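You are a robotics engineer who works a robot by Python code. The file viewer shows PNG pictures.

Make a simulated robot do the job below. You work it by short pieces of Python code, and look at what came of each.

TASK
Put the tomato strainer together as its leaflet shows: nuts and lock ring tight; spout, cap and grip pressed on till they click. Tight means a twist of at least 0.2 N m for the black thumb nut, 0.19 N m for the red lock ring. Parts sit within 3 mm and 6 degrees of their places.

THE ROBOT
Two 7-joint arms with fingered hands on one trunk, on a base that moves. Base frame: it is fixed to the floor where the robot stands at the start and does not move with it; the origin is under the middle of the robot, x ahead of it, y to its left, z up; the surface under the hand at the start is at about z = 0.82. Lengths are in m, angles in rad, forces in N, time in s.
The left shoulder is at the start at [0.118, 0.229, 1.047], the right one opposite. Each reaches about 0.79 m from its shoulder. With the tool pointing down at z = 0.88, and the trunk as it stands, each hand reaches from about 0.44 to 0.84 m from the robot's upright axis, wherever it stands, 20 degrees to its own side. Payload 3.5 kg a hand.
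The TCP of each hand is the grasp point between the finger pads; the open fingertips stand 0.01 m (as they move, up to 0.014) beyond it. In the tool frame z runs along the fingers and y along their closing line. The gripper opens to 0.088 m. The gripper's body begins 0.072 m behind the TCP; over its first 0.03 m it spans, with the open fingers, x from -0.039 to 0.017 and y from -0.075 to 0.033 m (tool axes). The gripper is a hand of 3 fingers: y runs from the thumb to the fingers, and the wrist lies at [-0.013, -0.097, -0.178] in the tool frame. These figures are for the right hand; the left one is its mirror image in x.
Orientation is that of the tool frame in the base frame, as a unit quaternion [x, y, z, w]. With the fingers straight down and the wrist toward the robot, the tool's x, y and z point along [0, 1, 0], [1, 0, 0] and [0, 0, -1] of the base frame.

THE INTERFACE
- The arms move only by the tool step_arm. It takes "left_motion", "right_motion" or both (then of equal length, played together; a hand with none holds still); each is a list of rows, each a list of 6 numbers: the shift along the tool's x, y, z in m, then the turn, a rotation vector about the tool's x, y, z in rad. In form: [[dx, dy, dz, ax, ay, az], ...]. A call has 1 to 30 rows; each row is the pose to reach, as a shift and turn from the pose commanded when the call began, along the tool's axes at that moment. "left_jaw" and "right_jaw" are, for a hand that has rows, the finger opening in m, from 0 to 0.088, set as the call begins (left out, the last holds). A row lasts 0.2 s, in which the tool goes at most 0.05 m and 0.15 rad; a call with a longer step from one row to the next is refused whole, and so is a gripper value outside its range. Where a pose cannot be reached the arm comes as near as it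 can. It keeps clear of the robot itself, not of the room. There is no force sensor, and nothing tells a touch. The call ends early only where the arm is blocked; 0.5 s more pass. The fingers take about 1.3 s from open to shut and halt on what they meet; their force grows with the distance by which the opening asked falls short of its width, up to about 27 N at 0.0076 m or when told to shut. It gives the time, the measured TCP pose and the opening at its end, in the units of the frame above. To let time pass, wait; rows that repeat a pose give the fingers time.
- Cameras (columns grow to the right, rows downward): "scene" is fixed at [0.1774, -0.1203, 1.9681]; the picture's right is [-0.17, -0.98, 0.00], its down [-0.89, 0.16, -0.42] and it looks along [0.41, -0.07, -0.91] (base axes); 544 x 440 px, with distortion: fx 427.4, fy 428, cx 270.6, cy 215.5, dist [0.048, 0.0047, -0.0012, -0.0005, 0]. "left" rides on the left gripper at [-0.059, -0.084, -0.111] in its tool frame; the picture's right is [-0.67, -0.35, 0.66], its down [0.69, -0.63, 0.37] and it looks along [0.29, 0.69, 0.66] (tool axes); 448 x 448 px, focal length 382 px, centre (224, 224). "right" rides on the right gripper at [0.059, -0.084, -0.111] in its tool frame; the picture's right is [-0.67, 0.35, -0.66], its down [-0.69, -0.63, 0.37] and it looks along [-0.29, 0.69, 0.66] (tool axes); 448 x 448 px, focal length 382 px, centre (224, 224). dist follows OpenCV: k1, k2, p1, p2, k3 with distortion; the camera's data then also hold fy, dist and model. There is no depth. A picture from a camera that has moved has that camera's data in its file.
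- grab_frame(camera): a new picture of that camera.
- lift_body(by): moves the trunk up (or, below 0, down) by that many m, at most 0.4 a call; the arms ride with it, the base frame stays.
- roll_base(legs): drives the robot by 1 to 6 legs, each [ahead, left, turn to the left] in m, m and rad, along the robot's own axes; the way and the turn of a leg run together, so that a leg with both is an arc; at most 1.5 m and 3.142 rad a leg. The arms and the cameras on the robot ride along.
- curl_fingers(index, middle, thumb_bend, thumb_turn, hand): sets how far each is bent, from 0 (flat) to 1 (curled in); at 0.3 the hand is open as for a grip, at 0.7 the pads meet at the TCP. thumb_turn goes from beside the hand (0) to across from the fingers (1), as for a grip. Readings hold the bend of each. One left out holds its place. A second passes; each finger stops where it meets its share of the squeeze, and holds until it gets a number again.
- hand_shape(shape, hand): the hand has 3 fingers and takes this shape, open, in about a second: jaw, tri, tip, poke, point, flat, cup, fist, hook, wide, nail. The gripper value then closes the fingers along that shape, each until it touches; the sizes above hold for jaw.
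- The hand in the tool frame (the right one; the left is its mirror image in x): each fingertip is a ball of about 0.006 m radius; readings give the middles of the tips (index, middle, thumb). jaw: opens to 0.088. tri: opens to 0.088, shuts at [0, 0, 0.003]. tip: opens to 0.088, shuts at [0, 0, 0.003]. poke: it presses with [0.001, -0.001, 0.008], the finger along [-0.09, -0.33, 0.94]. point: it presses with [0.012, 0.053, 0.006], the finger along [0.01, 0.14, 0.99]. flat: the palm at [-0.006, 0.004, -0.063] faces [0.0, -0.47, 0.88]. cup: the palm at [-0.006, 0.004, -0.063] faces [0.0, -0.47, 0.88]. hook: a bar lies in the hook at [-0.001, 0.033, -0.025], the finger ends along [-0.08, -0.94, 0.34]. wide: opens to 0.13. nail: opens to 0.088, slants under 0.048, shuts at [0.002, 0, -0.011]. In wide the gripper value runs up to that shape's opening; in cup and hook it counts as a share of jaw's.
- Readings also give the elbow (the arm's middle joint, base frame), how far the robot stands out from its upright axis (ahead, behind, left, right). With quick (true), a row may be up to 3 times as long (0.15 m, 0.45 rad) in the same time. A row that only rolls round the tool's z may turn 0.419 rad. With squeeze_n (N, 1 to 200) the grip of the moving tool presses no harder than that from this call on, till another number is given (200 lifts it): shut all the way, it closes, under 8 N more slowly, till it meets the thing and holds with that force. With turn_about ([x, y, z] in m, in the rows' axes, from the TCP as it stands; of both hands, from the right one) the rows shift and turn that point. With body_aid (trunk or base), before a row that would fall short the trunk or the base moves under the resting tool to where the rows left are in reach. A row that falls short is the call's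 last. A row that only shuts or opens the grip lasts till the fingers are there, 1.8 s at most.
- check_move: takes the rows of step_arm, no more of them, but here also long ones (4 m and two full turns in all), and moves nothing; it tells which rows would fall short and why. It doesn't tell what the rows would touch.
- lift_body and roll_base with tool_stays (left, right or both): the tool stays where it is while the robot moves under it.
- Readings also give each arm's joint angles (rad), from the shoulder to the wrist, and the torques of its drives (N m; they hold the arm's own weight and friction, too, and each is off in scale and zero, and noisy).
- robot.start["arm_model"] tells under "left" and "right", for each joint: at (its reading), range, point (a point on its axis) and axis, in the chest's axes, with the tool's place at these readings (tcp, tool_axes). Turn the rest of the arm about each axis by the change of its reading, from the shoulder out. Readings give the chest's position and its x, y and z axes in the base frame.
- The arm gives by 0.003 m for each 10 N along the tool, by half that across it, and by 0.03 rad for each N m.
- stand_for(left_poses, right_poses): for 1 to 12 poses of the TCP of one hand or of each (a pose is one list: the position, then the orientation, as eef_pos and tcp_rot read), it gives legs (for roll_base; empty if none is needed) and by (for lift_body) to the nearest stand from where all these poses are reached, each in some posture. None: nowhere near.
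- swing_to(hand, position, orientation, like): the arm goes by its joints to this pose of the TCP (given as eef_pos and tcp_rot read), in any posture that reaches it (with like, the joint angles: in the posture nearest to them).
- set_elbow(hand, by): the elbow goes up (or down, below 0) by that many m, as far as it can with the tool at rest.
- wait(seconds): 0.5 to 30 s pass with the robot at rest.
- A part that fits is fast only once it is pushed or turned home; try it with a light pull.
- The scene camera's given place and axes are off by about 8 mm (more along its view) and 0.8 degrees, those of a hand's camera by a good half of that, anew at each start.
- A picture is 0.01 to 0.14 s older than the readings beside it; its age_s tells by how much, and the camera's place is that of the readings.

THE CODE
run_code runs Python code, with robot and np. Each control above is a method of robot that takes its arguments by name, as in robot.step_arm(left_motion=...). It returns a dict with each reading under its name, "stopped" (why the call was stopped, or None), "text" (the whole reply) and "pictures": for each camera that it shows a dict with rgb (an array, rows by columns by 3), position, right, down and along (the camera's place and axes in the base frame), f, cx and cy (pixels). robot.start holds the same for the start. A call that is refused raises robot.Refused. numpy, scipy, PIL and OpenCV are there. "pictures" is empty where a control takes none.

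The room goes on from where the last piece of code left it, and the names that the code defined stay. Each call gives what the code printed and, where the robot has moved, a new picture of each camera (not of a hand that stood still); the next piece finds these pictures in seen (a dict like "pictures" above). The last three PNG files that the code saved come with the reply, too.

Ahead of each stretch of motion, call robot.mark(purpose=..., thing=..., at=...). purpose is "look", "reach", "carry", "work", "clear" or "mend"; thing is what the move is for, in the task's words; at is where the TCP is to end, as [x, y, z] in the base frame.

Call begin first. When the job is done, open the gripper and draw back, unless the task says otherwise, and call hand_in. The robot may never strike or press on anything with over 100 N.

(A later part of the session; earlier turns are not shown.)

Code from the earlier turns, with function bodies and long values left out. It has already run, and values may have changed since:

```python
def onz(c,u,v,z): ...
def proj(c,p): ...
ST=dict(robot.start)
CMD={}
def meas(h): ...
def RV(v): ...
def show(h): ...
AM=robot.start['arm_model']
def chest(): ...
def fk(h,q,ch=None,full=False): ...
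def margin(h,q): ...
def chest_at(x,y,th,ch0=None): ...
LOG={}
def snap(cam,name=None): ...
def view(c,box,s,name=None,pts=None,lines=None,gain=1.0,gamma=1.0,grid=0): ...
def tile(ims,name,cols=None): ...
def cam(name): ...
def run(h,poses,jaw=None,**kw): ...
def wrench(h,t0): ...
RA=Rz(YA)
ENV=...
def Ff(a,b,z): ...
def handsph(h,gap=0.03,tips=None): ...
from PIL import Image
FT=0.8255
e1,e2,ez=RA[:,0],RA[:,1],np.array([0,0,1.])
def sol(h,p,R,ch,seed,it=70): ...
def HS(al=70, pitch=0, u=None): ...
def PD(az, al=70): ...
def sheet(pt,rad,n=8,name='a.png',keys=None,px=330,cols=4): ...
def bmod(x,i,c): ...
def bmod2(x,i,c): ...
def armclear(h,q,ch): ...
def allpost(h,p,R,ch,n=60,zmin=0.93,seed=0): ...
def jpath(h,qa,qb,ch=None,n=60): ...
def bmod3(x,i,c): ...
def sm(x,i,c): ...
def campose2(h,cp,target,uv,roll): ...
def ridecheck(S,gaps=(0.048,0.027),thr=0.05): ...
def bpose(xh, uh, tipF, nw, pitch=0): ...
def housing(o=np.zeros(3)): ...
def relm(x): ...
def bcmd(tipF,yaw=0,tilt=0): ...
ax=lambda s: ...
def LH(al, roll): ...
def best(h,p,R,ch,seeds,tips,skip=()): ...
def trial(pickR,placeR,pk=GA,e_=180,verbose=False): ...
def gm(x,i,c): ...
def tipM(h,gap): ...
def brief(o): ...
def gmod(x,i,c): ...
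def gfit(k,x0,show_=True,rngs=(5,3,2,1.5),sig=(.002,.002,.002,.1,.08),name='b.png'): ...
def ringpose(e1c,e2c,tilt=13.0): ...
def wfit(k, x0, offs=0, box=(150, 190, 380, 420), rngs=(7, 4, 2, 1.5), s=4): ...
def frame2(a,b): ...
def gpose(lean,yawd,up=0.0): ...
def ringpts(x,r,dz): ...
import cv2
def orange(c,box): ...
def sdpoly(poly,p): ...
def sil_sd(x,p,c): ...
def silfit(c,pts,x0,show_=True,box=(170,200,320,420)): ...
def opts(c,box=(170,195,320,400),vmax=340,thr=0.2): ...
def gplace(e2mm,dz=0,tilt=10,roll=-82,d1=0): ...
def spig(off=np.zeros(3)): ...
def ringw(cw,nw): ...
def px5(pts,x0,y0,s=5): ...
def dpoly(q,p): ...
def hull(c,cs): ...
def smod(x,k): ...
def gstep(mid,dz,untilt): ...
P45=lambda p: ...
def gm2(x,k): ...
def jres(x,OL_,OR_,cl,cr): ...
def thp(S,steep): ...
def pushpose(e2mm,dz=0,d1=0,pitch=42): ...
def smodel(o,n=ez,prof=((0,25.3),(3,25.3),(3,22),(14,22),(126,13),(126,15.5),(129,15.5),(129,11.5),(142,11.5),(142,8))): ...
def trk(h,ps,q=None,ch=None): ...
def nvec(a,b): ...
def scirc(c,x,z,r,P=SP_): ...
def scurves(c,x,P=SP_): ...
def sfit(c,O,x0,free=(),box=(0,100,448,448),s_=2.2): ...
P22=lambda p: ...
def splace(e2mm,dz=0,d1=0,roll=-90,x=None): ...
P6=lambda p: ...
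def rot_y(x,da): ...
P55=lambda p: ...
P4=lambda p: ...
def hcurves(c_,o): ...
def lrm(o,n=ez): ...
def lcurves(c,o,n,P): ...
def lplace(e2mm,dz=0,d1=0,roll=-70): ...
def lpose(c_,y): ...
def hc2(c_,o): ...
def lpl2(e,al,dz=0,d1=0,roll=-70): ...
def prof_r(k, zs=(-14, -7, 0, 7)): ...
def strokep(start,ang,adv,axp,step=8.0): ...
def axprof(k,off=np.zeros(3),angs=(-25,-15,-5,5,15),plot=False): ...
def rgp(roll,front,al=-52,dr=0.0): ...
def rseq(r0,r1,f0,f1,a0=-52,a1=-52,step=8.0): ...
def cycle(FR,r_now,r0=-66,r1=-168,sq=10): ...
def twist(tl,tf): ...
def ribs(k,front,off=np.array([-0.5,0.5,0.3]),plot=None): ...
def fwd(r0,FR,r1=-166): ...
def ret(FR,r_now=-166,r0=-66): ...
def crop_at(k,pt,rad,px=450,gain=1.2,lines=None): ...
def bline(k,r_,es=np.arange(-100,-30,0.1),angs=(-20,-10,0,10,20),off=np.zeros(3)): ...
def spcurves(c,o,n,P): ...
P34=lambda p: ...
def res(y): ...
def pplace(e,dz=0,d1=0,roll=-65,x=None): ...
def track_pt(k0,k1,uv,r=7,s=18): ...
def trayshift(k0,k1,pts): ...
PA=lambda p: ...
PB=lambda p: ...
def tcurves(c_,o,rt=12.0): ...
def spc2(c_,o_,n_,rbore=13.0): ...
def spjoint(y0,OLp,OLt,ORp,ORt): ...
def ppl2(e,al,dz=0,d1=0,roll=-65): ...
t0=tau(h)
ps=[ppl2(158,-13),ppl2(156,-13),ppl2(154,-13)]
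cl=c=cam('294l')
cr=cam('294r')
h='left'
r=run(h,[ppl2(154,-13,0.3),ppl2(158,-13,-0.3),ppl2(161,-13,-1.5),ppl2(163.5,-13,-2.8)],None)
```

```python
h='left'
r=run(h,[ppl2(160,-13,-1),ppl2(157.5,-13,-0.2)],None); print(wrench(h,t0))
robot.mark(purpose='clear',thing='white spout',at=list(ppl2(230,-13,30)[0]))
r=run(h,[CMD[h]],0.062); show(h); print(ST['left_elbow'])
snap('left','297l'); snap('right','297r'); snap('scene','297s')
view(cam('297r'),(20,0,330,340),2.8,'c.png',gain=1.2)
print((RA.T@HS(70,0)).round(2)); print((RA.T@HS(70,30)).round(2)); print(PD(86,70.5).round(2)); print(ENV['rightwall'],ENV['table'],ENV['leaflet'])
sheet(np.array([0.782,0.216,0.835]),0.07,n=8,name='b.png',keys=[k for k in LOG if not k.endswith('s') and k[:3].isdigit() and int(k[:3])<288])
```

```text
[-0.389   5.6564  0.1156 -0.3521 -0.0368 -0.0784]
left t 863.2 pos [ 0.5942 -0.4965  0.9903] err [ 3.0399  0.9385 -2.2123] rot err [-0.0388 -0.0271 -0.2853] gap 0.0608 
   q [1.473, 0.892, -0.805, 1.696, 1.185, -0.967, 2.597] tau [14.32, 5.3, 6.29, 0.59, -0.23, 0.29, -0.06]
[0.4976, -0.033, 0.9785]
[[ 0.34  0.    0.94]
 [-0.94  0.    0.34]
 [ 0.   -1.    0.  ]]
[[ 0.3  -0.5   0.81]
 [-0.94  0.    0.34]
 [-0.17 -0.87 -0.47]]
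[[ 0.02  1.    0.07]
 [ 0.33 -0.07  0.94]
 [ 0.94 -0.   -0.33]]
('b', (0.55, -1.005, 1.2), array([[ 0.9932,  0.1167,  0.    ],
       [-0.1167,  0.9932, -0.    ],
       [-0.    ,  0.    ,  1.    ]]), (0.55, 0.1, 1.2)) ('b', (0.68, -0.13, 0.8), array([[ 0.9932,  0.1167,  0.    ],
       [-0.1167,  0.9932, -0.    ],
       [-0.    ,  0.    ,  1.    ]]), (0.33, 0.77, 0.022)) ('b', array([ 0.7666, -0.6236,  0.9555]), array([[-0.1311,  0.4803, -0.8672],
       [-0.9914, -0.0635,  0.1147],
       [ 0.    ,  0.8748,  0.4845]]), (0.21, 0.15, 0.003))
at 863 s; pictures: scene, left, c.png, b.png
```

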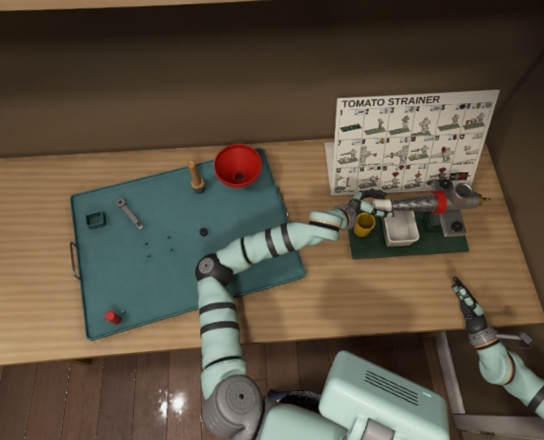

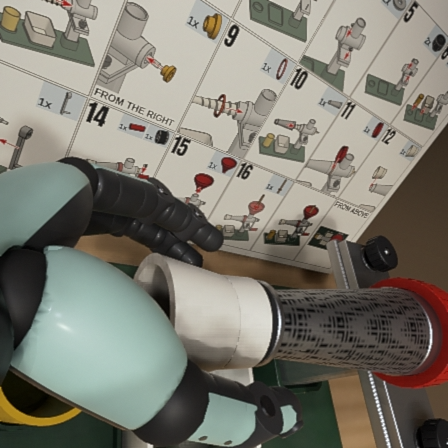

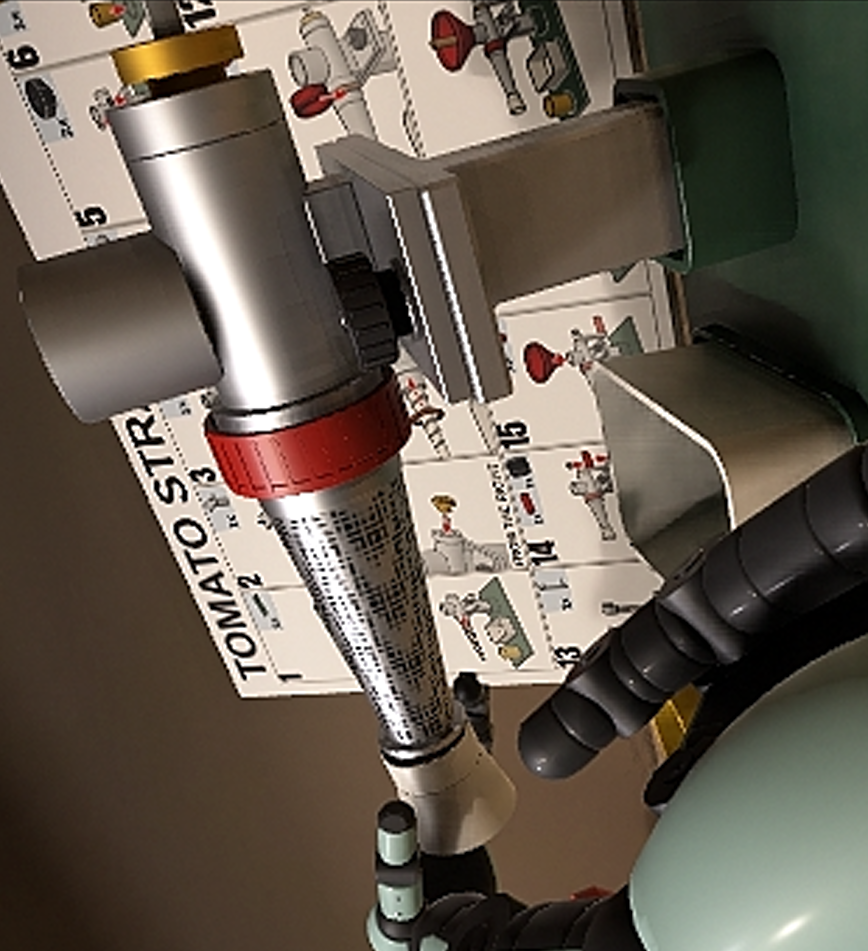

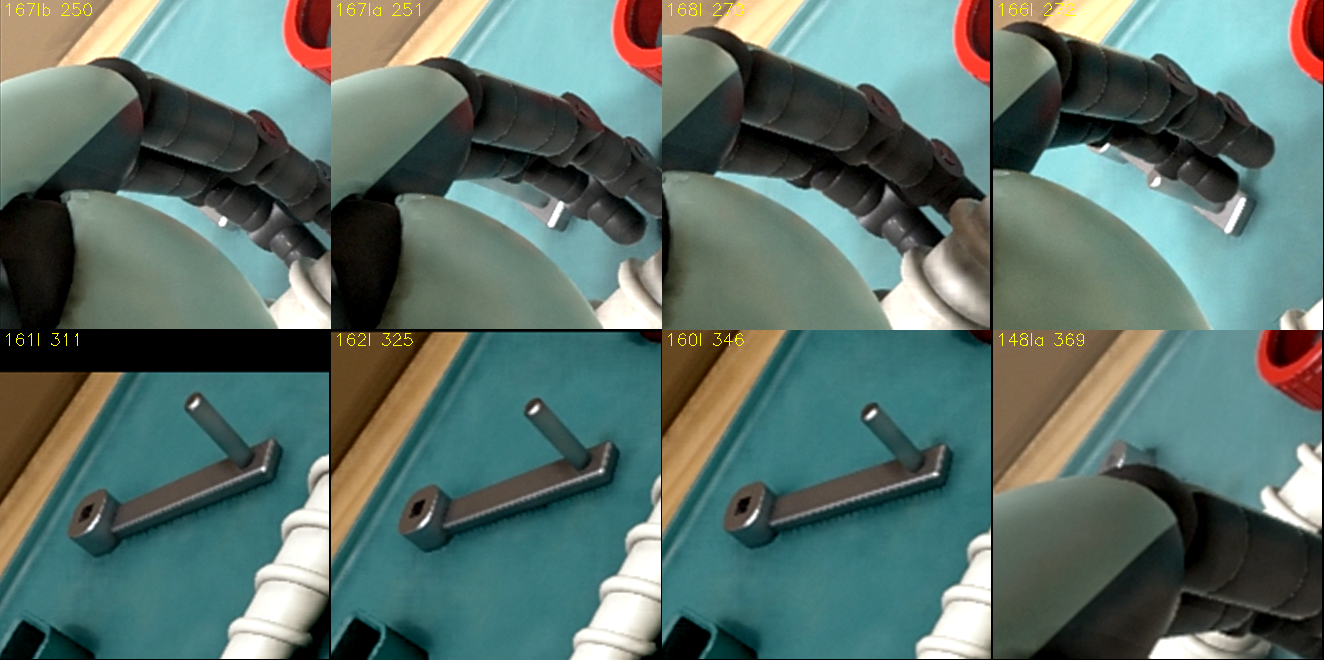

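```python
import inspect
c=snap('scene','298s')
view(c,(0,0,544,440),2,'s.png')
show('left');show('right')
print(ST['robot x, y, heading'],ST['trunk travel left (down, up)'],ST['chest position'],ST['stands out'])
```

```text
left t 863.2 pos [ 0.5942 -0.4965  0.9903] err [ 3.0399  0.9385 -2.2123] rot err [-0.0388 -0.0271 -0.2853] gap 0.0608 
   q [1.473, 0.892, -0.805, 1.696, 1.185, -0.967, 2.597] tau [14.32, 5.3, 6.29, 0.59, -0.23, 0.29, -0.06]
right t 863.2 pos [ 0.3654 -0.6048  0.9789] err [ 0.5679  2.0935 -0.8   ] rot err [0. 0. 0.] gap 0.0242 
   q [1.162, 1.648, -1.22, 2.297, -1.096, -0.658, -0.744] tau [5.73, 8.39, 4.35, 0.52, -0.22, -0.62, -0.01]
[-0.0165, -0.1905, -0.496] [-0.111, 0.343] [0.0372, -0.221, 1.0214] [0.732, 0.245, 0.453, 0.593]
at 863 s; pictures: s.png
```

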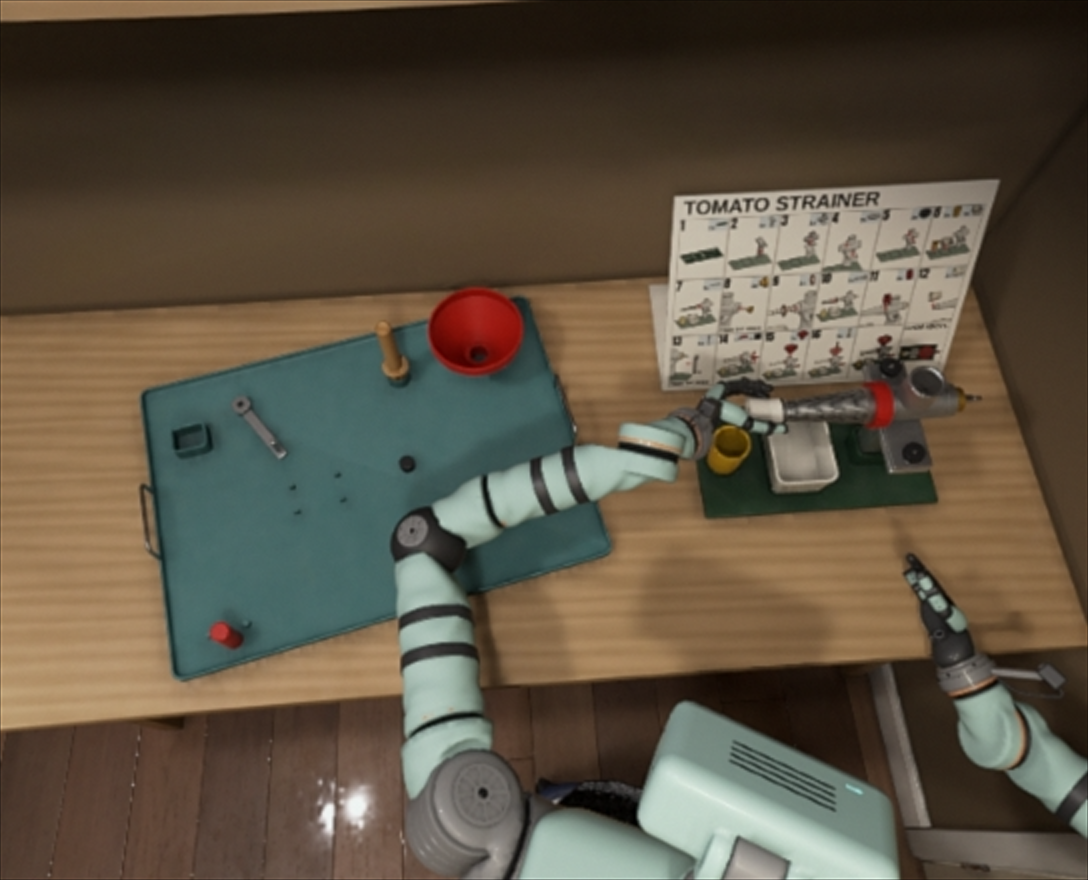

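```python
def bestviews(pt,keys=None,n=6,marg=40):
    out=[]
    for k,c in LOG.items():
        if 'hand' not in c: continue
        d=np.array(pt)-np.array(c['position']); z=d@np.array(c['along'])
        if z<0.03: continue
        uv=np.ravel(proj(c,np.array(pt)))
        if marg<uv[0]<448-marg and marg<uv[1]<448-marg: out.append((round(float(np.linalg.norm(d)),3),k,uv.round(0)))
    out.sort(key=lambda o:o[0]); return out[:n]
print(bestviews([0.79,0.225,0.835],n=14))
ims=[]
for k in ['160l','161l','162l']:
    ims.append(view(LOG[k],(0,0,448,448),1.3,gain=1.3))
Image.fromarray(np.hstack(ims)).save('a.png')
e=ENV['leaflet']; 
pL=e[1]+e[2]@np.array([0.17,-0.11,0]); pL2=e[1]+e[2]@np.array([-0.17,-0.11,0])
print(pL,pL2); print(bestviews(pL2,n=14)); print(bestviews(pL,n=5))
```

```text
[(0.277, '167lb', array([106., 220.])), (0.279, '167la', array([105., 219.])), (0.284, '82r', array([404., 266.])), (0.286, '81r', array([398., 269.])), (0.293, '168l', array([137., 234.])), (0.294, '83r', array([370., 278.])), (0.294, '166l', array([147., 237.])), (0.298, '80r', array([349., 281.])), (0.353, '161l', array([191.,  69.])), (0.361, '162l', array([206.,  86.])), (0.379, '160l', array([224.,  98.])), (0.415, '148la', array([ 80., 168.])), (0.416, '148lb', array([ 80., 168.])), (0.417, '145l', array([ 81., 173.]))]
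[ 0.6914 -0.7851  0.8592] [ 0.736  -0.4481  0.8592]
[(0.269, '223l', array([161.,  59.])), (0.273, '165l', array([ 90., 285.])), (0.274, '164l', array([ 92., 284.])), (0.287, '163l', array([118., 295.])), (0.291, 'v0', array([ 46., 245.])), (0.3, '226l', array([135.,  44.])), (0.305, '291l', array([ 49., 152.])), (0.306, '227l', array([162.,  58.])), (0.306, '228l', array([162.,  58.])), (0.316, '222l', array([ 64., 191.])), (0.316, '289l', array([ 86., 177.])), (0.316, '290l', array([ 86., 178.])), (0.328, '252l', array([110., 205.])), (0.339, '245l', array([219., 253.]))]
[(0.263, '48r', array([ 58., 118.])), (0.263, '49r', array([ 58., 118.])), (0.264, '47r', array([ 55., 119.])), (0.266, '141r1b', array([122.,  71.])), (0.267, '140rb', array([117.,  78.]))]
at 863 s; pictures: a.png
```

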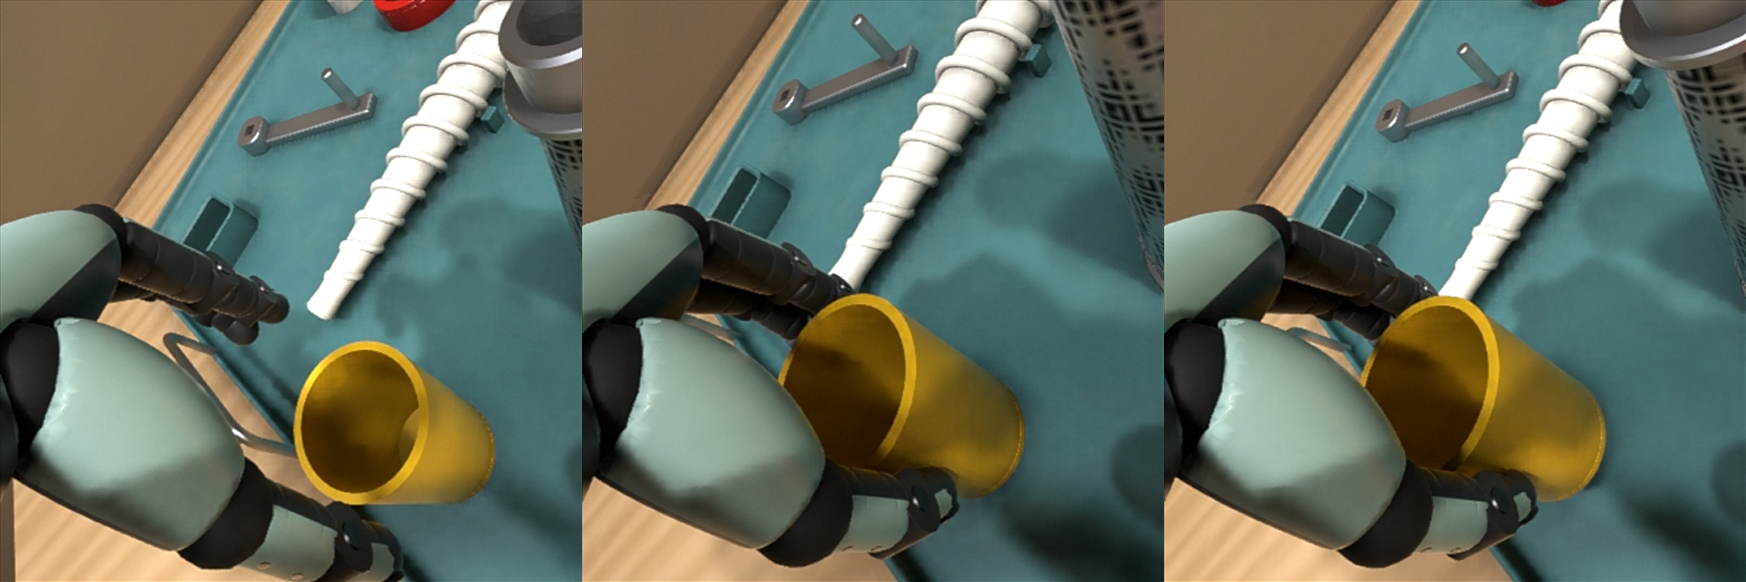

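```python
def rect_leaf(c,x0,x1,y0,y1,s=4000):
    e=ENV['leaflet']; xs=np.arange(x0,x1,1/s); ys=np.arange(y1,y0,-1/s)
    X,Yy=np.meshgrid(xs,ys); P=e[1]+X[...,None]*e[2][:,0]+Yy[...,None]*e[2][:,1]+0.003*e[2][:,2]
    uv=proj(c,P.reshape(-1,3)).reshape(X.shape+(2,)).astype(np.float32)
    return cv2.remap(c['rgb'],uv[...,0],uv[...,1],cv2.INTER_CUBIC)
pp=e[1]+e[2]@np.array([-0.13,-0.11,0])
print(bestviews(pp,n=40,marg=70))
ims=[rect_leaf(LOG[k],-0.225,-0.02,-0.165,-0.05) for k in ['165l','163l','v0','245l']]
Image.fromarray(np.vstack([np.hstack(ims[:2]),np.hstack(ims[2:])])).save('a.png')
ims=[]
for k in ['167lb','82r','166l']:
    uv=np.ravel(proj(LOG[k],np.array([0.775,0.2,0.84])))
    ims.append(view(LOG[k],(uv[0]-75,uv[1]-75,uv[0]+75,uv[1]+75),4,gain=1.3))
Image.fromarray(np.hstack([i[:590,:590] for i in ims])).save('b.png')
```

```text
[(0.272, '165l', array([118., 231.])), (0.273, '164l', array([120., 231.])), (0.285, '163l', array([142., 244.])), (0.295, 'v0', array([ 92., 281.])), (0.307, '293l', array([ 81., 167.])), (0.307, '297l', array([ 76., 167.])), (0.308, '294l', array([ 76., 166.])), (0.308, '296l', array([ 81., 165.])), (0.309, '295l', array([ 76., 167.])), (0.311, '292l', array([ 88., 167.])), (0.314, '291l', array([103., 169.])), (0.321, '222l', array([118., 193.])), (0.324, '289l', array([137., 183.])), (0.324, '290l', array([137., 184.])), (0.33, '252l', array([158., 196.])), (0.336, '169l', array([266., 217.])), (0.341, '245l', array([260., 234.])), (0.342, '234l', array([170., 265.])), (0.343, '246l', array([115., 292.])), (0.343, '247l', array([102., 296.])), (0.344, '180l', array([234., 244.])), (0.344, '205l', array([243., 242.])), (0.346, '248l', array([ 88., 303.])), (0.354, '171l', array([155., 286.])), (0.357, '170l', array([165., 285.])),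 (0.357, '172l', array([159., 288.])), (0.358, '204l', array([267., 239.])), (0.362, '173l', array([197., 277.])), (0.362, '174l', array([197., 277.])), (0.364, '175l', array([207., 285.])), (0.364, '177l', array([203., 287.])), (0.366, '176l', array([192., 297.])), (0.367, '178l', array([184., 291.])), (0.368, '181l', array([192., 290.])), (0.373, '182l', array([187., 295.])), (0.374, '183l', array([186., 299.])), (0.375, '179l', array([166., 304.])), (0.376, '159l', array([213., 324.])), (0.395, '13r', array([325., 257.])), (0.396, '14r', array([327., 258.]))]
at 863 s; pictures: a.png, b.png
```

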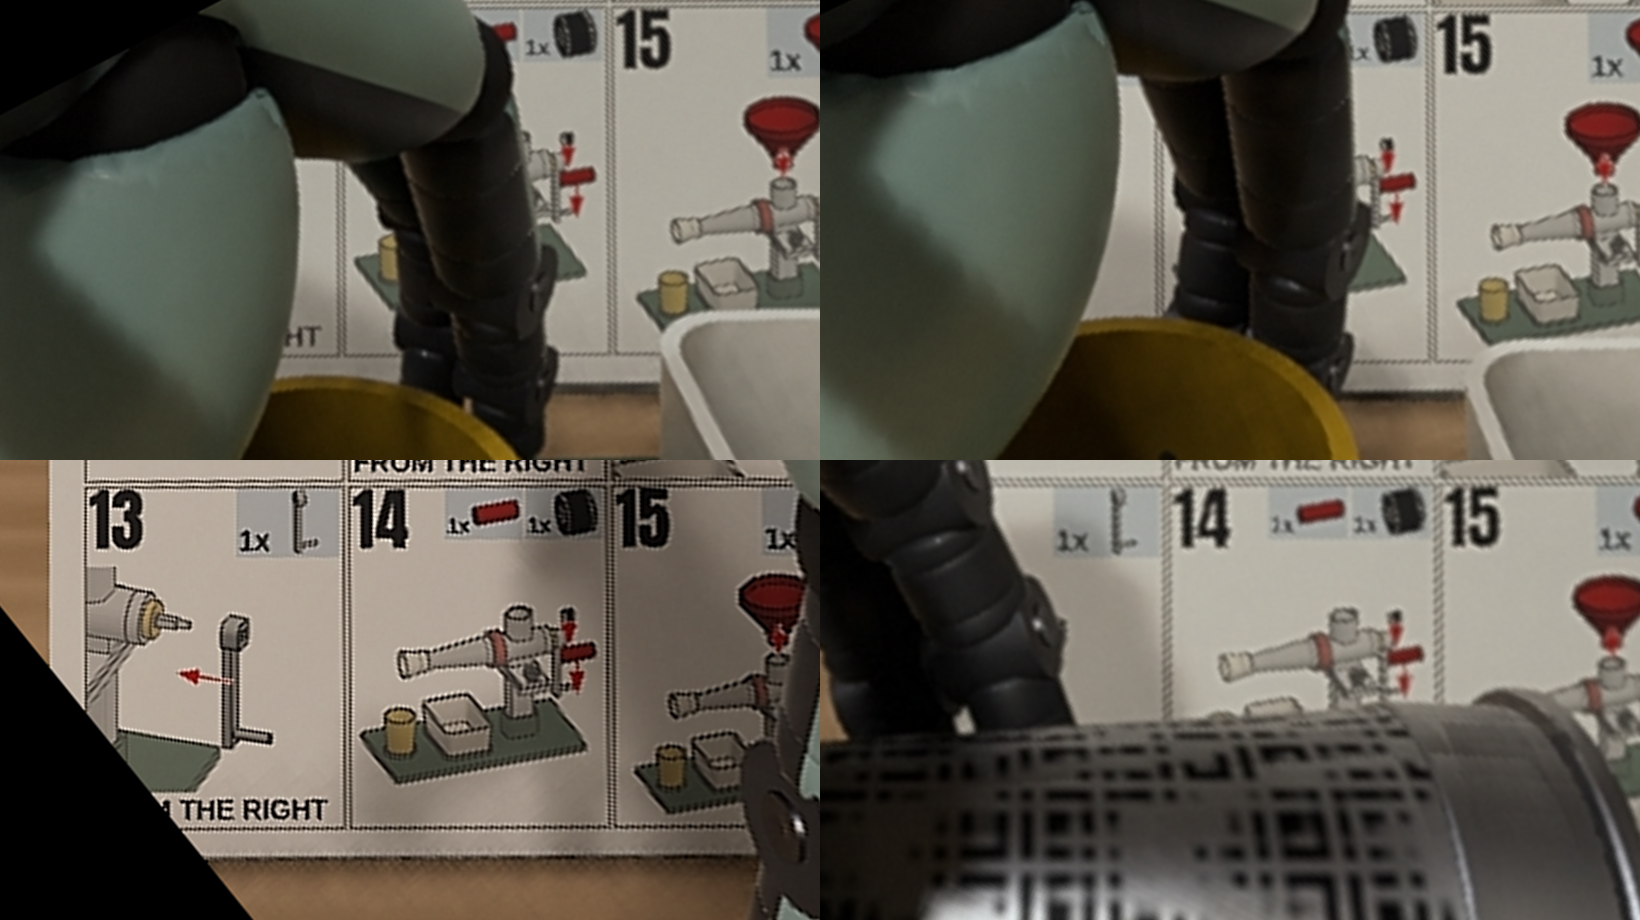

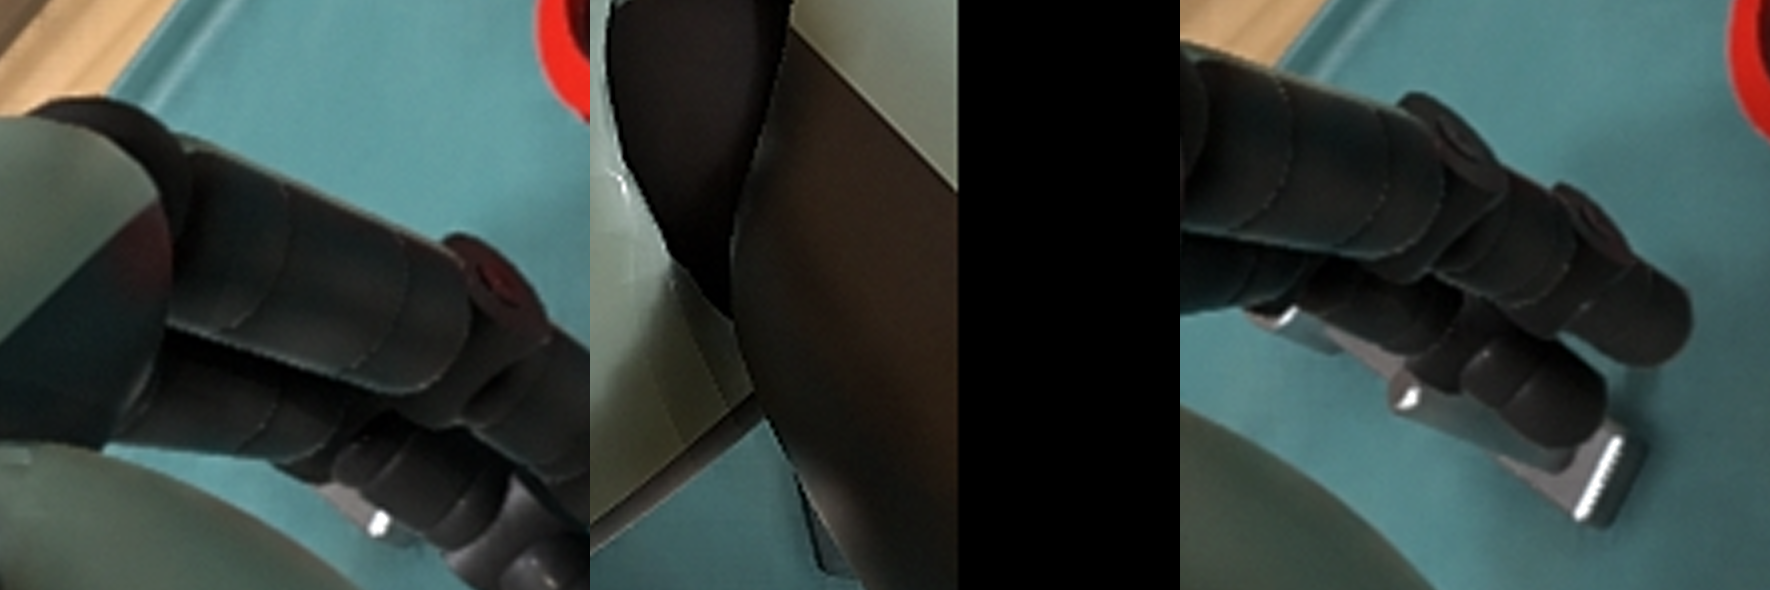

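```python
im=rect_leaf(LOG['v0'],-0.21,-0.07,-0.145,-0.055,s=11000); Image.fromarray(im).save('a.png')
ims=[]
for k,b in [('160l',(175,40,305,130)),('161l',(135,5,265,105)),('162l',(150,20,280,120))]:
    ims.append(view(LOG[k],(b[0],b[1],b[0]+130,b[1]+100),6,gain=1.3,grid=20))
Image.fromarray(np.vstack([np.hstack(ims[:2]),np.hstack([ims[2],ims[2]*0])])).save('b.png')
```

```text
at 863 s; pictures: a.png, b.png
```

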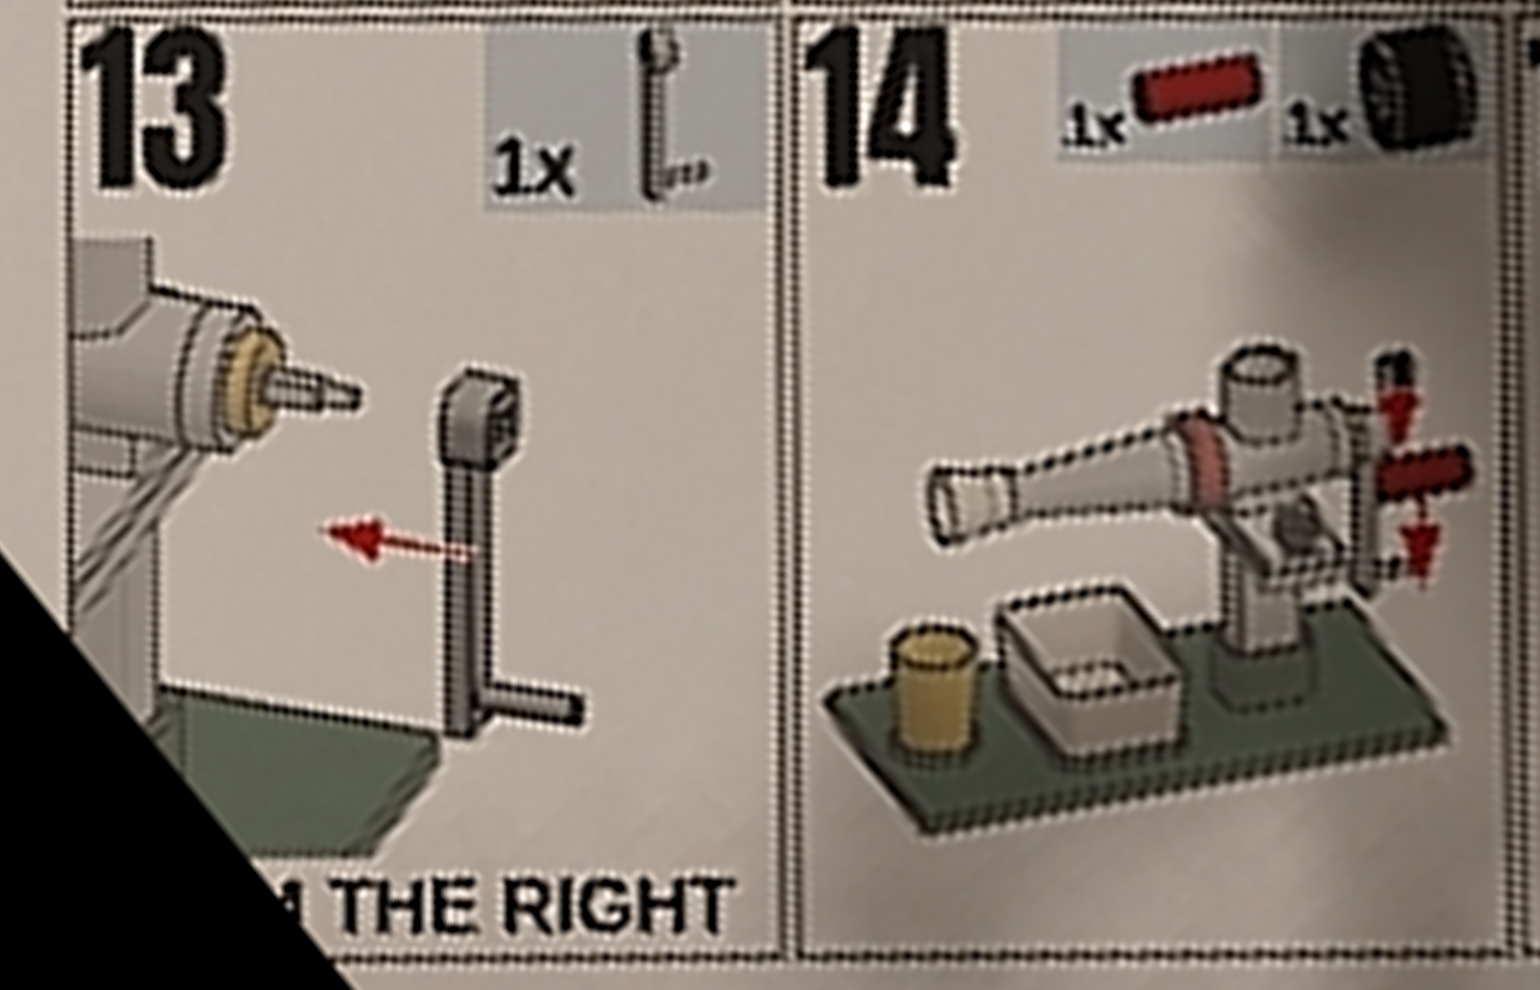

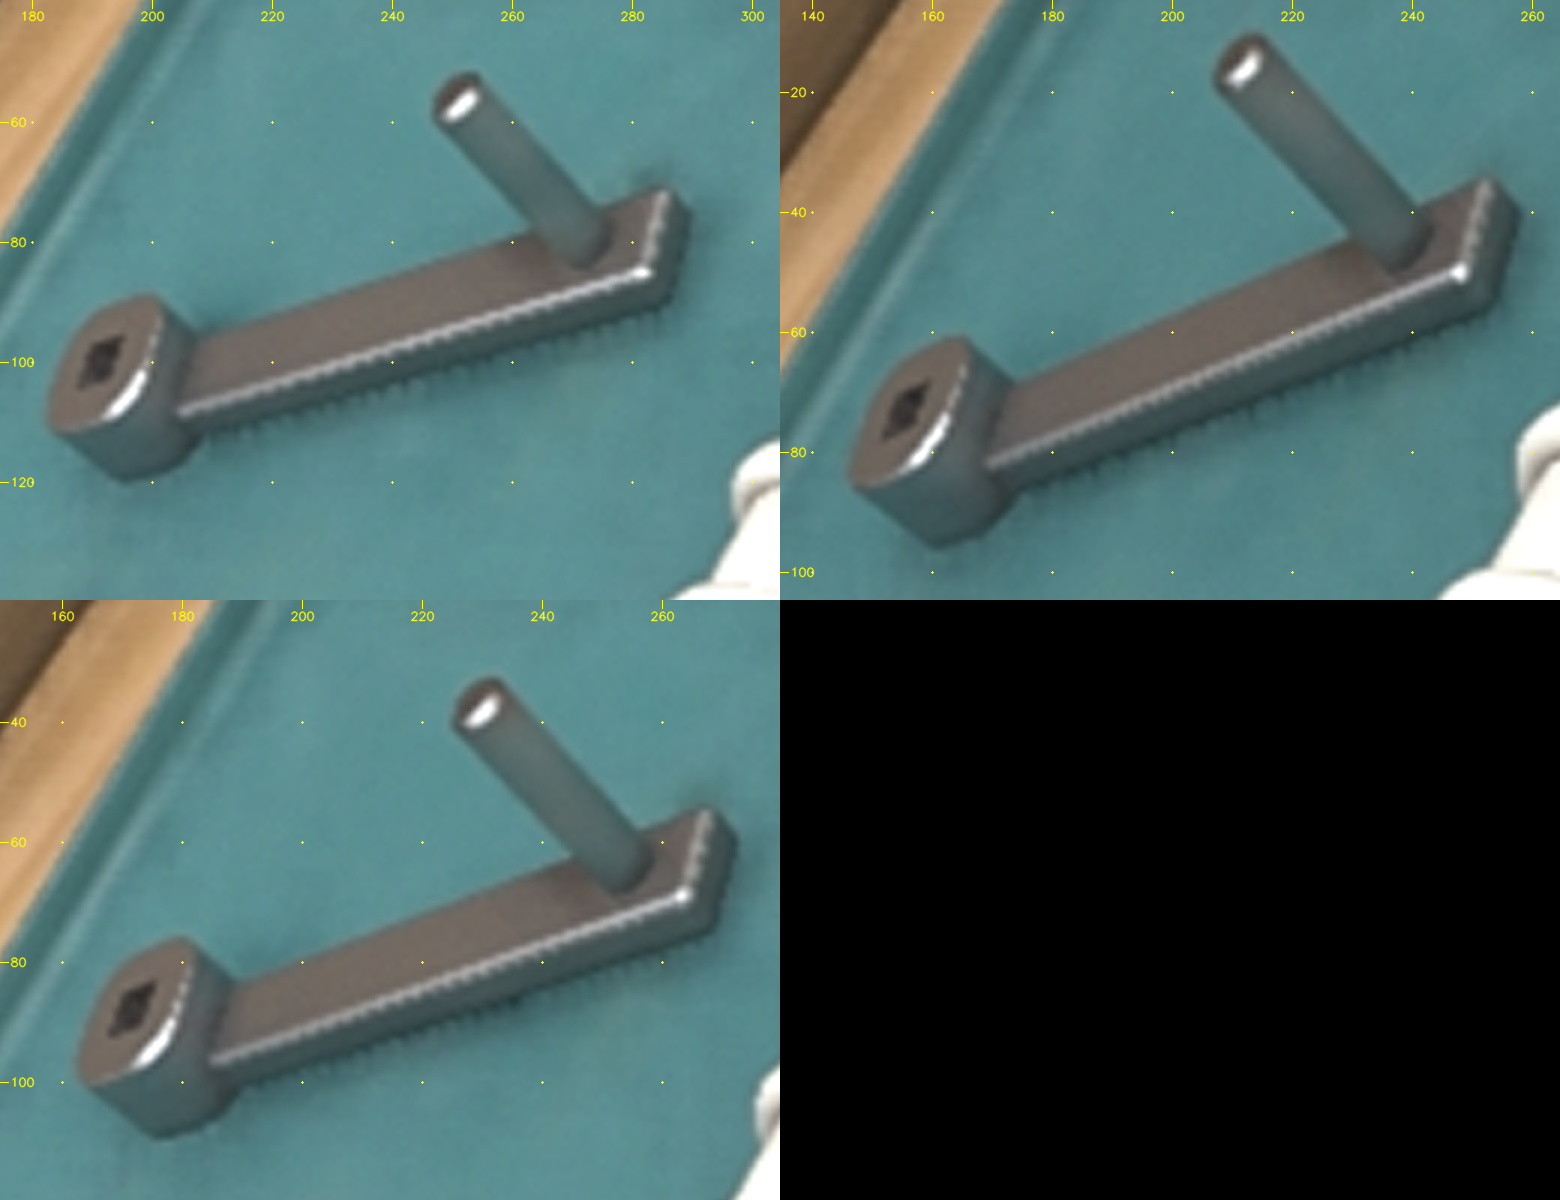

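```python
from scipy.optimize import least_squares
obs={'160l':((175,40),[(101,362),(457,100),(667,190),(648,272),(690,213),(668,300)]),
     '161l':((135,5),[(126,412),(463,62),(708,178),(682,272),(740,210),(710,310)]),
     '162l':((150,20),[(133,410),(480,103),(708,208),(686,297),(737,238),(712,330)])}
def crk(x):
    cx,cy,az,H,L,Hp,Le,w,t=x; a=np.array([np.cos(az),np.sin(az),0]); b=np.cross(ez,a); o=np.array([cx,cy,FT])
    return np.array([o+ez*H,o+a*L+ez*Hp,o+a*Le+b*w+ez*t,o+a*Le-b*w+ez*t,o+a*Le+b*w,o+a*Le-b*w])
def res(x):
    return np.concatenate([(proj(LOG[k],crk(x))-px5(p,o[0],o[1],6)).ravel() for k,(o,p) in obs.items()])
r=least_squares(res,[0.80,0.245,np.radians(211),0.0175,0.093,0.04,0.103,0.008,0.008]); print(r.x[:2],np.degrees(r.x[2]),(r.x[3:]*1e3).round(1),np.abs(r.fun).max(),r.fun.std())
xc=r.x
# hub outline on top face
for k,o,p in [('160l',(175,40),[(47,415),(60,365),(90,315),(120,297),(150,293),(165,320),(150,380),(120,415),(85,430),(58,430)]),('162l',(150,20),[(77,470),(90,415),(120,362),(150,342),(182,337),(195,365),(180,430),(152,465),(115,484),(88,486)])]:
    a=np.array([np.cos(xc[2]),np.sin(xc[2]),0]); b=np.cross(ez,a)
    print([(round(float((onz(LOG[k],*u,FT+xc[3])-np.r_[xc[:2],FT])@a*1e3),1),round(float((onz(LOG[k],*u,FT+xc[3])-np.r_[xc[:2],FT])@b*1e3),1)) for u in px5(p,o[0],o[1],6)])
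N,Pt,rr=handsph('right',0.024,tipM('right',0.024))
for n in sorted(set(N)):
    i=[j for j,m in enumerate(N) if m==n]; print(n,len(i),(Pt[i].min(0)*1e3).round(),(Pt[i].max(0)*1e3).round(),(rr[i].max()*1e3).round())
print(AM['left']['rg'],AM['right']['rg'])
```

```text
[0.8227 0.2432] 213.18967724506086 [ 19.9  91.5  39.5 101.2   7.5   6.4] 1.94071623034921 0.9430296835898634
[(-9.3, -8.1), (-10.0, 2.2), (-5.7, 11.0), (1.4, 12.2), (9.4, 10.3), (15.7, 2.8), (16.4, -9.0), (11.2, -14.1), (2.9, -14.5), (-4.8, -12.4)]
[(-11.2, -6.8), (-12.8, 4.3), (-9.0, 13.4), (-1.9, 14.7), (7.0, 12.3), (13.2, 4.7), (14.8, -7.9), (10.2, -12.8), (1.4, -13.5), (-6.3, -11.4)]
cam 1 [  66.  -94. -120.] [  66.  -94. -120.] 17.0
flange 12 [ -40.  -72. -133.] [  14.  -29. -100.] 11.0
index 5 [  4.  24. -67.] [  8.  31. -29.] 10.0
indextip 5 [  0.  18. -29.] [ 4. 31.  3.] 8.0
middle 5 [-12.  27. -67.] [-11.  55. -35.] 10.0
middletip 5 [-11.  52. -35.] [-9. 55.  1.] 8.0
palm 12 [ -21.  -40. -108.] [  7.  18. -74.] 16.0
stalk 4 [  17.  -94. -130.] [  62.  -61. -122.] 7.0
thumb 5 [  2. -36. -72.] [  3. -12. -45.] 14.0
thumbtip 6 [  0. -36. -45.] [  2. -18.   2.] 10.0
wrist 3 [ -13.  -97. -178.] [ -13.  -73. -146.] 50.0
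[[-1.1519  2.9671]
 [-0.4014  2.5656]
 [-2.5656  2.5656]
 [ 0.0349  2.5133]
 [-2.8623  2.8623]
 [-2.8623  2.8623]
 [-3.002   3.002 ]] [[-1.1519  2.9671]
 [-0.4014  2.5656]
 [-2.5656  2.5656]
 [ 0.0349  2.5133]
 [-2.8623  2.8623]
 [-2.8623  2.8623]
 [-3.002   3.002 ]]
at 863 s; pictures: none, as the robot has not moved
```

```python
ENV['spout']=('c',Ff(0,160,33),Ff(0,198,33),0.019,0.0223)
def OH(phi,pitch=0):
    f=np.radians(phi); z=-ez*np.cos(f)+e2*np.sin(f); R=np.c_[np.cross(e1,z),e1,z]; return RV(-e2*np.radians(pitch))@R
def TD(az): y=np.array([np.cos(np.radians(az)),np.sin(np.radians(az)),0]); return np.c_[np.cross(y,-ez),y,-ez]
print(OH(0,30)[:,2])
ch0=chest(); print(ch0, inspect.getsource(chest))
print('left final')
for S in [(-0.0165,-0.1905,-0.496),(0.05,-0.25,-0.6),(0.05,-0.27,-0.9),(0.03,-0.28,-1.2)]:
    ch=chest_at(*S)
    for phi in (10,):
        o=allpost('left',Ff(0,-110,33),OH(phi),ch,n=25)
        print(S,phi,[(round(margin('left',q).min(),2),q.round(2),el.round(2)) for q,el in o[:2]])
print('right final')
for S in [(-0.0165,-0.1905,-0.496),(0.07,-0.21,-0.72),(0.08,-0.2,-0.4),(0.08,-0.25,-0.3)]:
    ch=chest_at(*S)
    for phi in (15,):
        o=allpost('right',Ff(0,-75,33),OH(phi),ch,n=25)
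        print(S,phi,[(round(margin('right',q).min(),2),q.round(2),el.round(2)) for q,el in o[:2]])
print('right pick')
hub=np.array([0.8069,0.2154,FT+0.010])
for S in [(0.13,0.2,0.3),(0.14,0.3,0.3),(0.14,0.3,0.6),(0.14,0.35,0.0),(0.14,0.35,0.9)]:
    ch=chest_at(*S)
    o=allpost('right',hub,TD(-59),ch,n=25)
    print(S,[(round(margin('right',q).min(),2),q.round(2),el.round(2)) for q,el in o[:2]])
```

```text
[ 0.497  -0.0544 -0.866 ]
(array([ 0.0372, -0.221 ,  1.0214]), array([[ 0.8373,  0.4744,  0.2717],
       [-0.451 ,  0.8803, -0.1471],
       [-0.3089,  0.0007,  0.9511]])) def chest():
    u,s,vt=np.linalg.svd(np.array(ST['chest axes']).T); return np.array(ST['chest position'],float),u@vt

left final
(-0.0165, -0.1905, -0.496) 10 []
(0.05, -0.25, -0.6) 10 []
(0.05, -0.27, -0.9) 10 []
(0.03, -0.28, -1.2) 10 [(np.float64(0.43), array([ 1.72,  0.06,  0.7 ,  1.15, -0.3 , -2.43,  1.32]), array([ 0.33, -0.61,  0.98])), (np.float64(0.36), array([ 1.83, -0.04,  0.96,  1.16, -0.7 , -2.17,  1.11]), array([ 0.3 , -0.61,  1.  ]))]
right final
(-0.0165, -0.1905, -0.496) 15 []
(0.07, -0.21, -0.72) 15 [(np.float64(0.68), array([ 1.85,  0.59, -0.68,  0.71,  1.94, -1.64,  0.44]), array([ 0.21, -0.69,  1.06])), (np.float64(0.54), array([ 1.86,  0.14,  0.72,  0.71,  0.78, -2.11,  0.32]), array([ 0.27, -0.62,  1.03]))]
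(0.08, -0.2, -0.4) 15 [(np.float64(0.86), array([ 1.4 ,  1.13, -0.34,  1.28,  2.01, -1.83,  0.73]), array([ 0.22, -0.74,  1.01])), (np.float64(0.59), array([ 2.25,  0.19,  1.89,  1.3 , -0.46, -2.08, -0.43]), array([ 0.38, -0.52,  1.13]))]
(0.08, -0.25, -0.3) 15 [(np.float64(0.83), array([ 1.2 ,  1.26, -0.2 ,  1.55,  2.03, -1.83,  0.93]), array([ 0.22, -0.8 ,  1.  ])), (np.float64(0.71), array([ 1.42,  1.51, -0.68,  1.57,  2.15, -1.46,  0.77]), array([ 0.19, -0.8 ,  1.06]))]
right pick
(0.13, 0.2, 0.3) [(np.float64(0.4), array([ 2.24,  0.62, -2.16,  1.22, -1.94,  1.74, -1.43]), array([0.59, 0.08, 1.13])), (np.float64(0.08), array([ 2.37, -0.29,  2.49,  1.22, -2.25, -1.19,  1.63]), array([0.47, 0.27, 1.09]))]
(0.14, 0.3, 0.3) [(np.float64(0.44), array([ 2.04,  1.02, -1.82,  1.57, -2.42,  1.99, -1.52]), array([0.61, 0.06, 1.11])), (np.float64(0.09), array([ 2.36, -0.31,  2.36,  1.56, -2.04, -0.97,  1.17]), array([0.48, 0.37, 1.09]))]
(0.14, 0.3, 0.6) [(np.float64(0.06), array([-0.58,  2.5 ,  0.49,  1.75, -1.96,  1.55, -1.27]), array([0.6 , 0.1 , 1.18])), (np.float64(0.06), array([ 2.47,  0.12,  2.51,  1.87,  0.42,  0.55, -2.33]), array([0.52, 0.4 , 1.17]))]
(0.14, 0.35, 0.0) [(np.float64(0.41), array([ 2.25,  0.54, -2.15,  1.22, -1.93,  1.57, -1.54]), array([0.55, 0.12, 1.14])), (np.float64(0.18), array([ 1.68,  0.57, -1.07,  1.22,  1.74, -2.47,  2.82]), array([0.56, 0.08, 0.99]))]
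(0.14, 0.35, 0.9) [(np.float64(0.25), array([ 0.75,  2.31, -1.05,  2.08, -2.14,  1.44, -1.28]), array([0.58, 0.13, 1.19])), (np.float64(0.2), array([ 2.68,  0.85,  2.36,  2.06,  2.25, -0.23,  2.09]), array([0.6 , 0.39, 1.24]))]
at 863 s; pictures: none, as the robot has not moved
```

```python
print(ST['right_fingertips'],ST['right_shape'],ST['right_bend'],ST['right_elbow'],ST['left_elbow'])
print(meas('right')[1].round(2))
for S in [(0.14,0.25,0.3),(0.14,0.3,0.3),(0.14,0.3,0.0),(0.15,0.3,0.5)]:
    ch=chest_at(*S)
    for seed in ([2.04,1.02,-1.82,1.57,0.72,-1.99,1.62],[1.4,1.13,-0.9,1.28,1.7,-2.0,2.0]):
        q,e_=sol('right',hub,TD(-59),ch,np.array(seed)); print(S,q.round(2),round(e_,4),margin('right',q).min().round(2),fk('right',q,ch,True)[2][3].round(2))
    o=allpost('right',hub,TD(-59),ch,n=80)
    for q,el in o[:7]: print('   ',round(margin('right',q).min(),2),q.round(2),el.round(2))
```

```text
[[0.0002, 0.0185, 0.004], [-0.0071, -0.004, -0.0396], [-0.0001, -0.0186, 0.0018]] tip [0.58, 0.93, 0.58, 1.0] [-0.0709, -0.751, 1.0481] [0.4976, -0.033, 0.9785]
[[ 0.17  0.74  0.65]
 [-0.88 -0.18  0.44]
 [ 0.44 -0.65  0.62]]
(0.14, 0.25, 0.3) [ 2.13  0.85 -1.95  1.44  2.12 -1.9   2.91] 0.0002 0.09 [0.61 0.06 1.12]
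(0.14, 0.25, 0.3) [ 2.14  0.85 -1.96  1.44  2.12 -1.89  2.91] 0.0002 0.09 [0.61 0.06 1.12]
    0.59 [ 2.15  0.84 -1.98  1.44 -2.21  1.87 -1.43] [0.61 0.06 1.13]
    0.09 [ 2.41 -0.31  2.47  1.43 -2.2  -1.04  1.41] [0.47 0.32 1.1 ]
    0.05 [ 2.07  0.87 -1.84  1.45  2.1  -1.99  2.96] [0.62 0.05 1.11]
    0.04 [ 2.43  0.62 -2.52  1.43  2.34 -1.39  2.64] [0.58 0.13 1.18]
    0.04 [ 1.6   0.82 -1.08  1.44  2.83  2.79 -2.25] [0.63 0.03 1.  ]
    0.03 [ 2.44  0.61 -2.53  1.43 -1.58  1.38 -1.29] [0.58 0.13 1.19]
    0.03 [ 1.82  0.88 -1.44  1.45 -2.83  2.35 -1.78] [0.63 0.04 1.05]
(0.14, 0.3, 0.3) [ 2.07  1.02 -1.87  1.57  2.03 -1.94  2.91] 0.0002 0.09 [0.61 0.06 1.12]
(0.14, 0.3, 0.3) [ 2.08  1.01 -1.89  1.57  2.04 -1.93  2.91] 0.0002 0.09 [0.61 0.06 1.12]
    0.44 [ 2.04  1.02 -1.82  1.57 -2.42  1.99 -1.52] [0.61 0.06 1.11]
    0.09 [ 2.36 -0.31  2.36  1.56 -2.04 -0.97  1.17] [0.48 0.37 1.09]
    0.06 [ 1.51  0.95 -1.    1.56  2.8   2.8  -2.3 ] [0.62 0.04 0.99]
    0.05 [ 2.44  0.78 -2.51  1.55 -1.73  1.38 -1.26] [0.58 0.13 1.19]
    0.03 [ 1.77  1.03 -1.42  1.57 -2.83  2.32 -1.79] [0.62 0.04 1.05]
    0.03 [ 1.96  1.04 -1.7   1.57  2.02 -2.08  2.97] [0.61 0.05 1.09]
    0.03 [ 1.51  0.95 -1.01  1.56  2.13 -2.79 -2.97] [0.62 0.04 0.99]
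(0.14, 0.3, 0.0) [ 1.97  0.49 -1.56  1.08  1.93 -2.08  2.73] 0.0002 0.27 [0.56 0.08 1.06]
(0.14, 0.3, 0.0) [ 1.98  0.49 -1.58  1.08  1.94 -2.07  2.73] 0.0002 0.27 [0.56 0.08 1.06]
    0.54 [ 2.2   0.43 -2.02  1.08 -2.04  1.72 -1.6 ] [0.55 0.11 1.11]
    0.17 [ 1.74  0.43 -1.1   1.08  1.73 -2.46  2.83] [0.56 0.07 1.  ]
    0.16 [ 1.94  0.49 -1.5   1.08 -2.71  2.13 -1.86] [0.56 0.07 1.05]
    0.1 [ 1.57  0.28 -0.69  1.07  1.51 -2.76  2.86] [0.55 0.09 0.94]
    0.1 [ 2.38  0.28 -2.47  1.07  2.47 -1.4   2.39] [0.53 0.15 1.15]
    0.04 [ 1.7   0.4  -1.02  1.08  2.83  2.52 -2.3 ] [0.56 0.08 0.98]
    0.03 [ 2.4   0.24 -2.54  1.07 -1.37  1.35 -1.56] [0.53 0.16 1.15]
(0.15, 0.3, 0.5) [ 2.26  1.33 -2.19  1.84  2.01 -1.82  2.97] 0.0 0.03 [0.63 0.07 1.15]
(0.15, 0.3, 0.5) [ 2.26  1.33 -2.19  1.84  2.01 -1.82  2.97] 0.0 0.03 [0.63 0.07 1.15]
    0.23 [ 2.36 -0.17  2.34  1.83 -1.99 -0.8   0.94] [0.5  0.42 1.11]
    0.17 [ 2.4   1.25 -2.4   1.83 -2.13  1.66 -1.23] [0.63 0.09 1.17]
    0.03 [ 1.42  1.35 -1.06  1.84  2.16 -2.59 -2.97] [0.64 0.03 1.03]
    0.03 [ 1.92 -0.37  1.73  1.84 -1.37 -1.31  0.87] [0.49 0.43 0.99]
    0.03 [-0.83  2.54  0.89  1.67 -2.15  1.76 -1.37] [0.61 0.08 1.15]
    0.03 [-0.83  2.54  0.89  1.67  2.08 -1.76  2.86] [0.61 0.08 1.15]
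    0.03 [ 1.62  1.4  -1.33  1.84 -2.83  2.37 -1.72] [0.64 0.03 1.06]
at 863 s; pictures: none, as the robot has not moved
```

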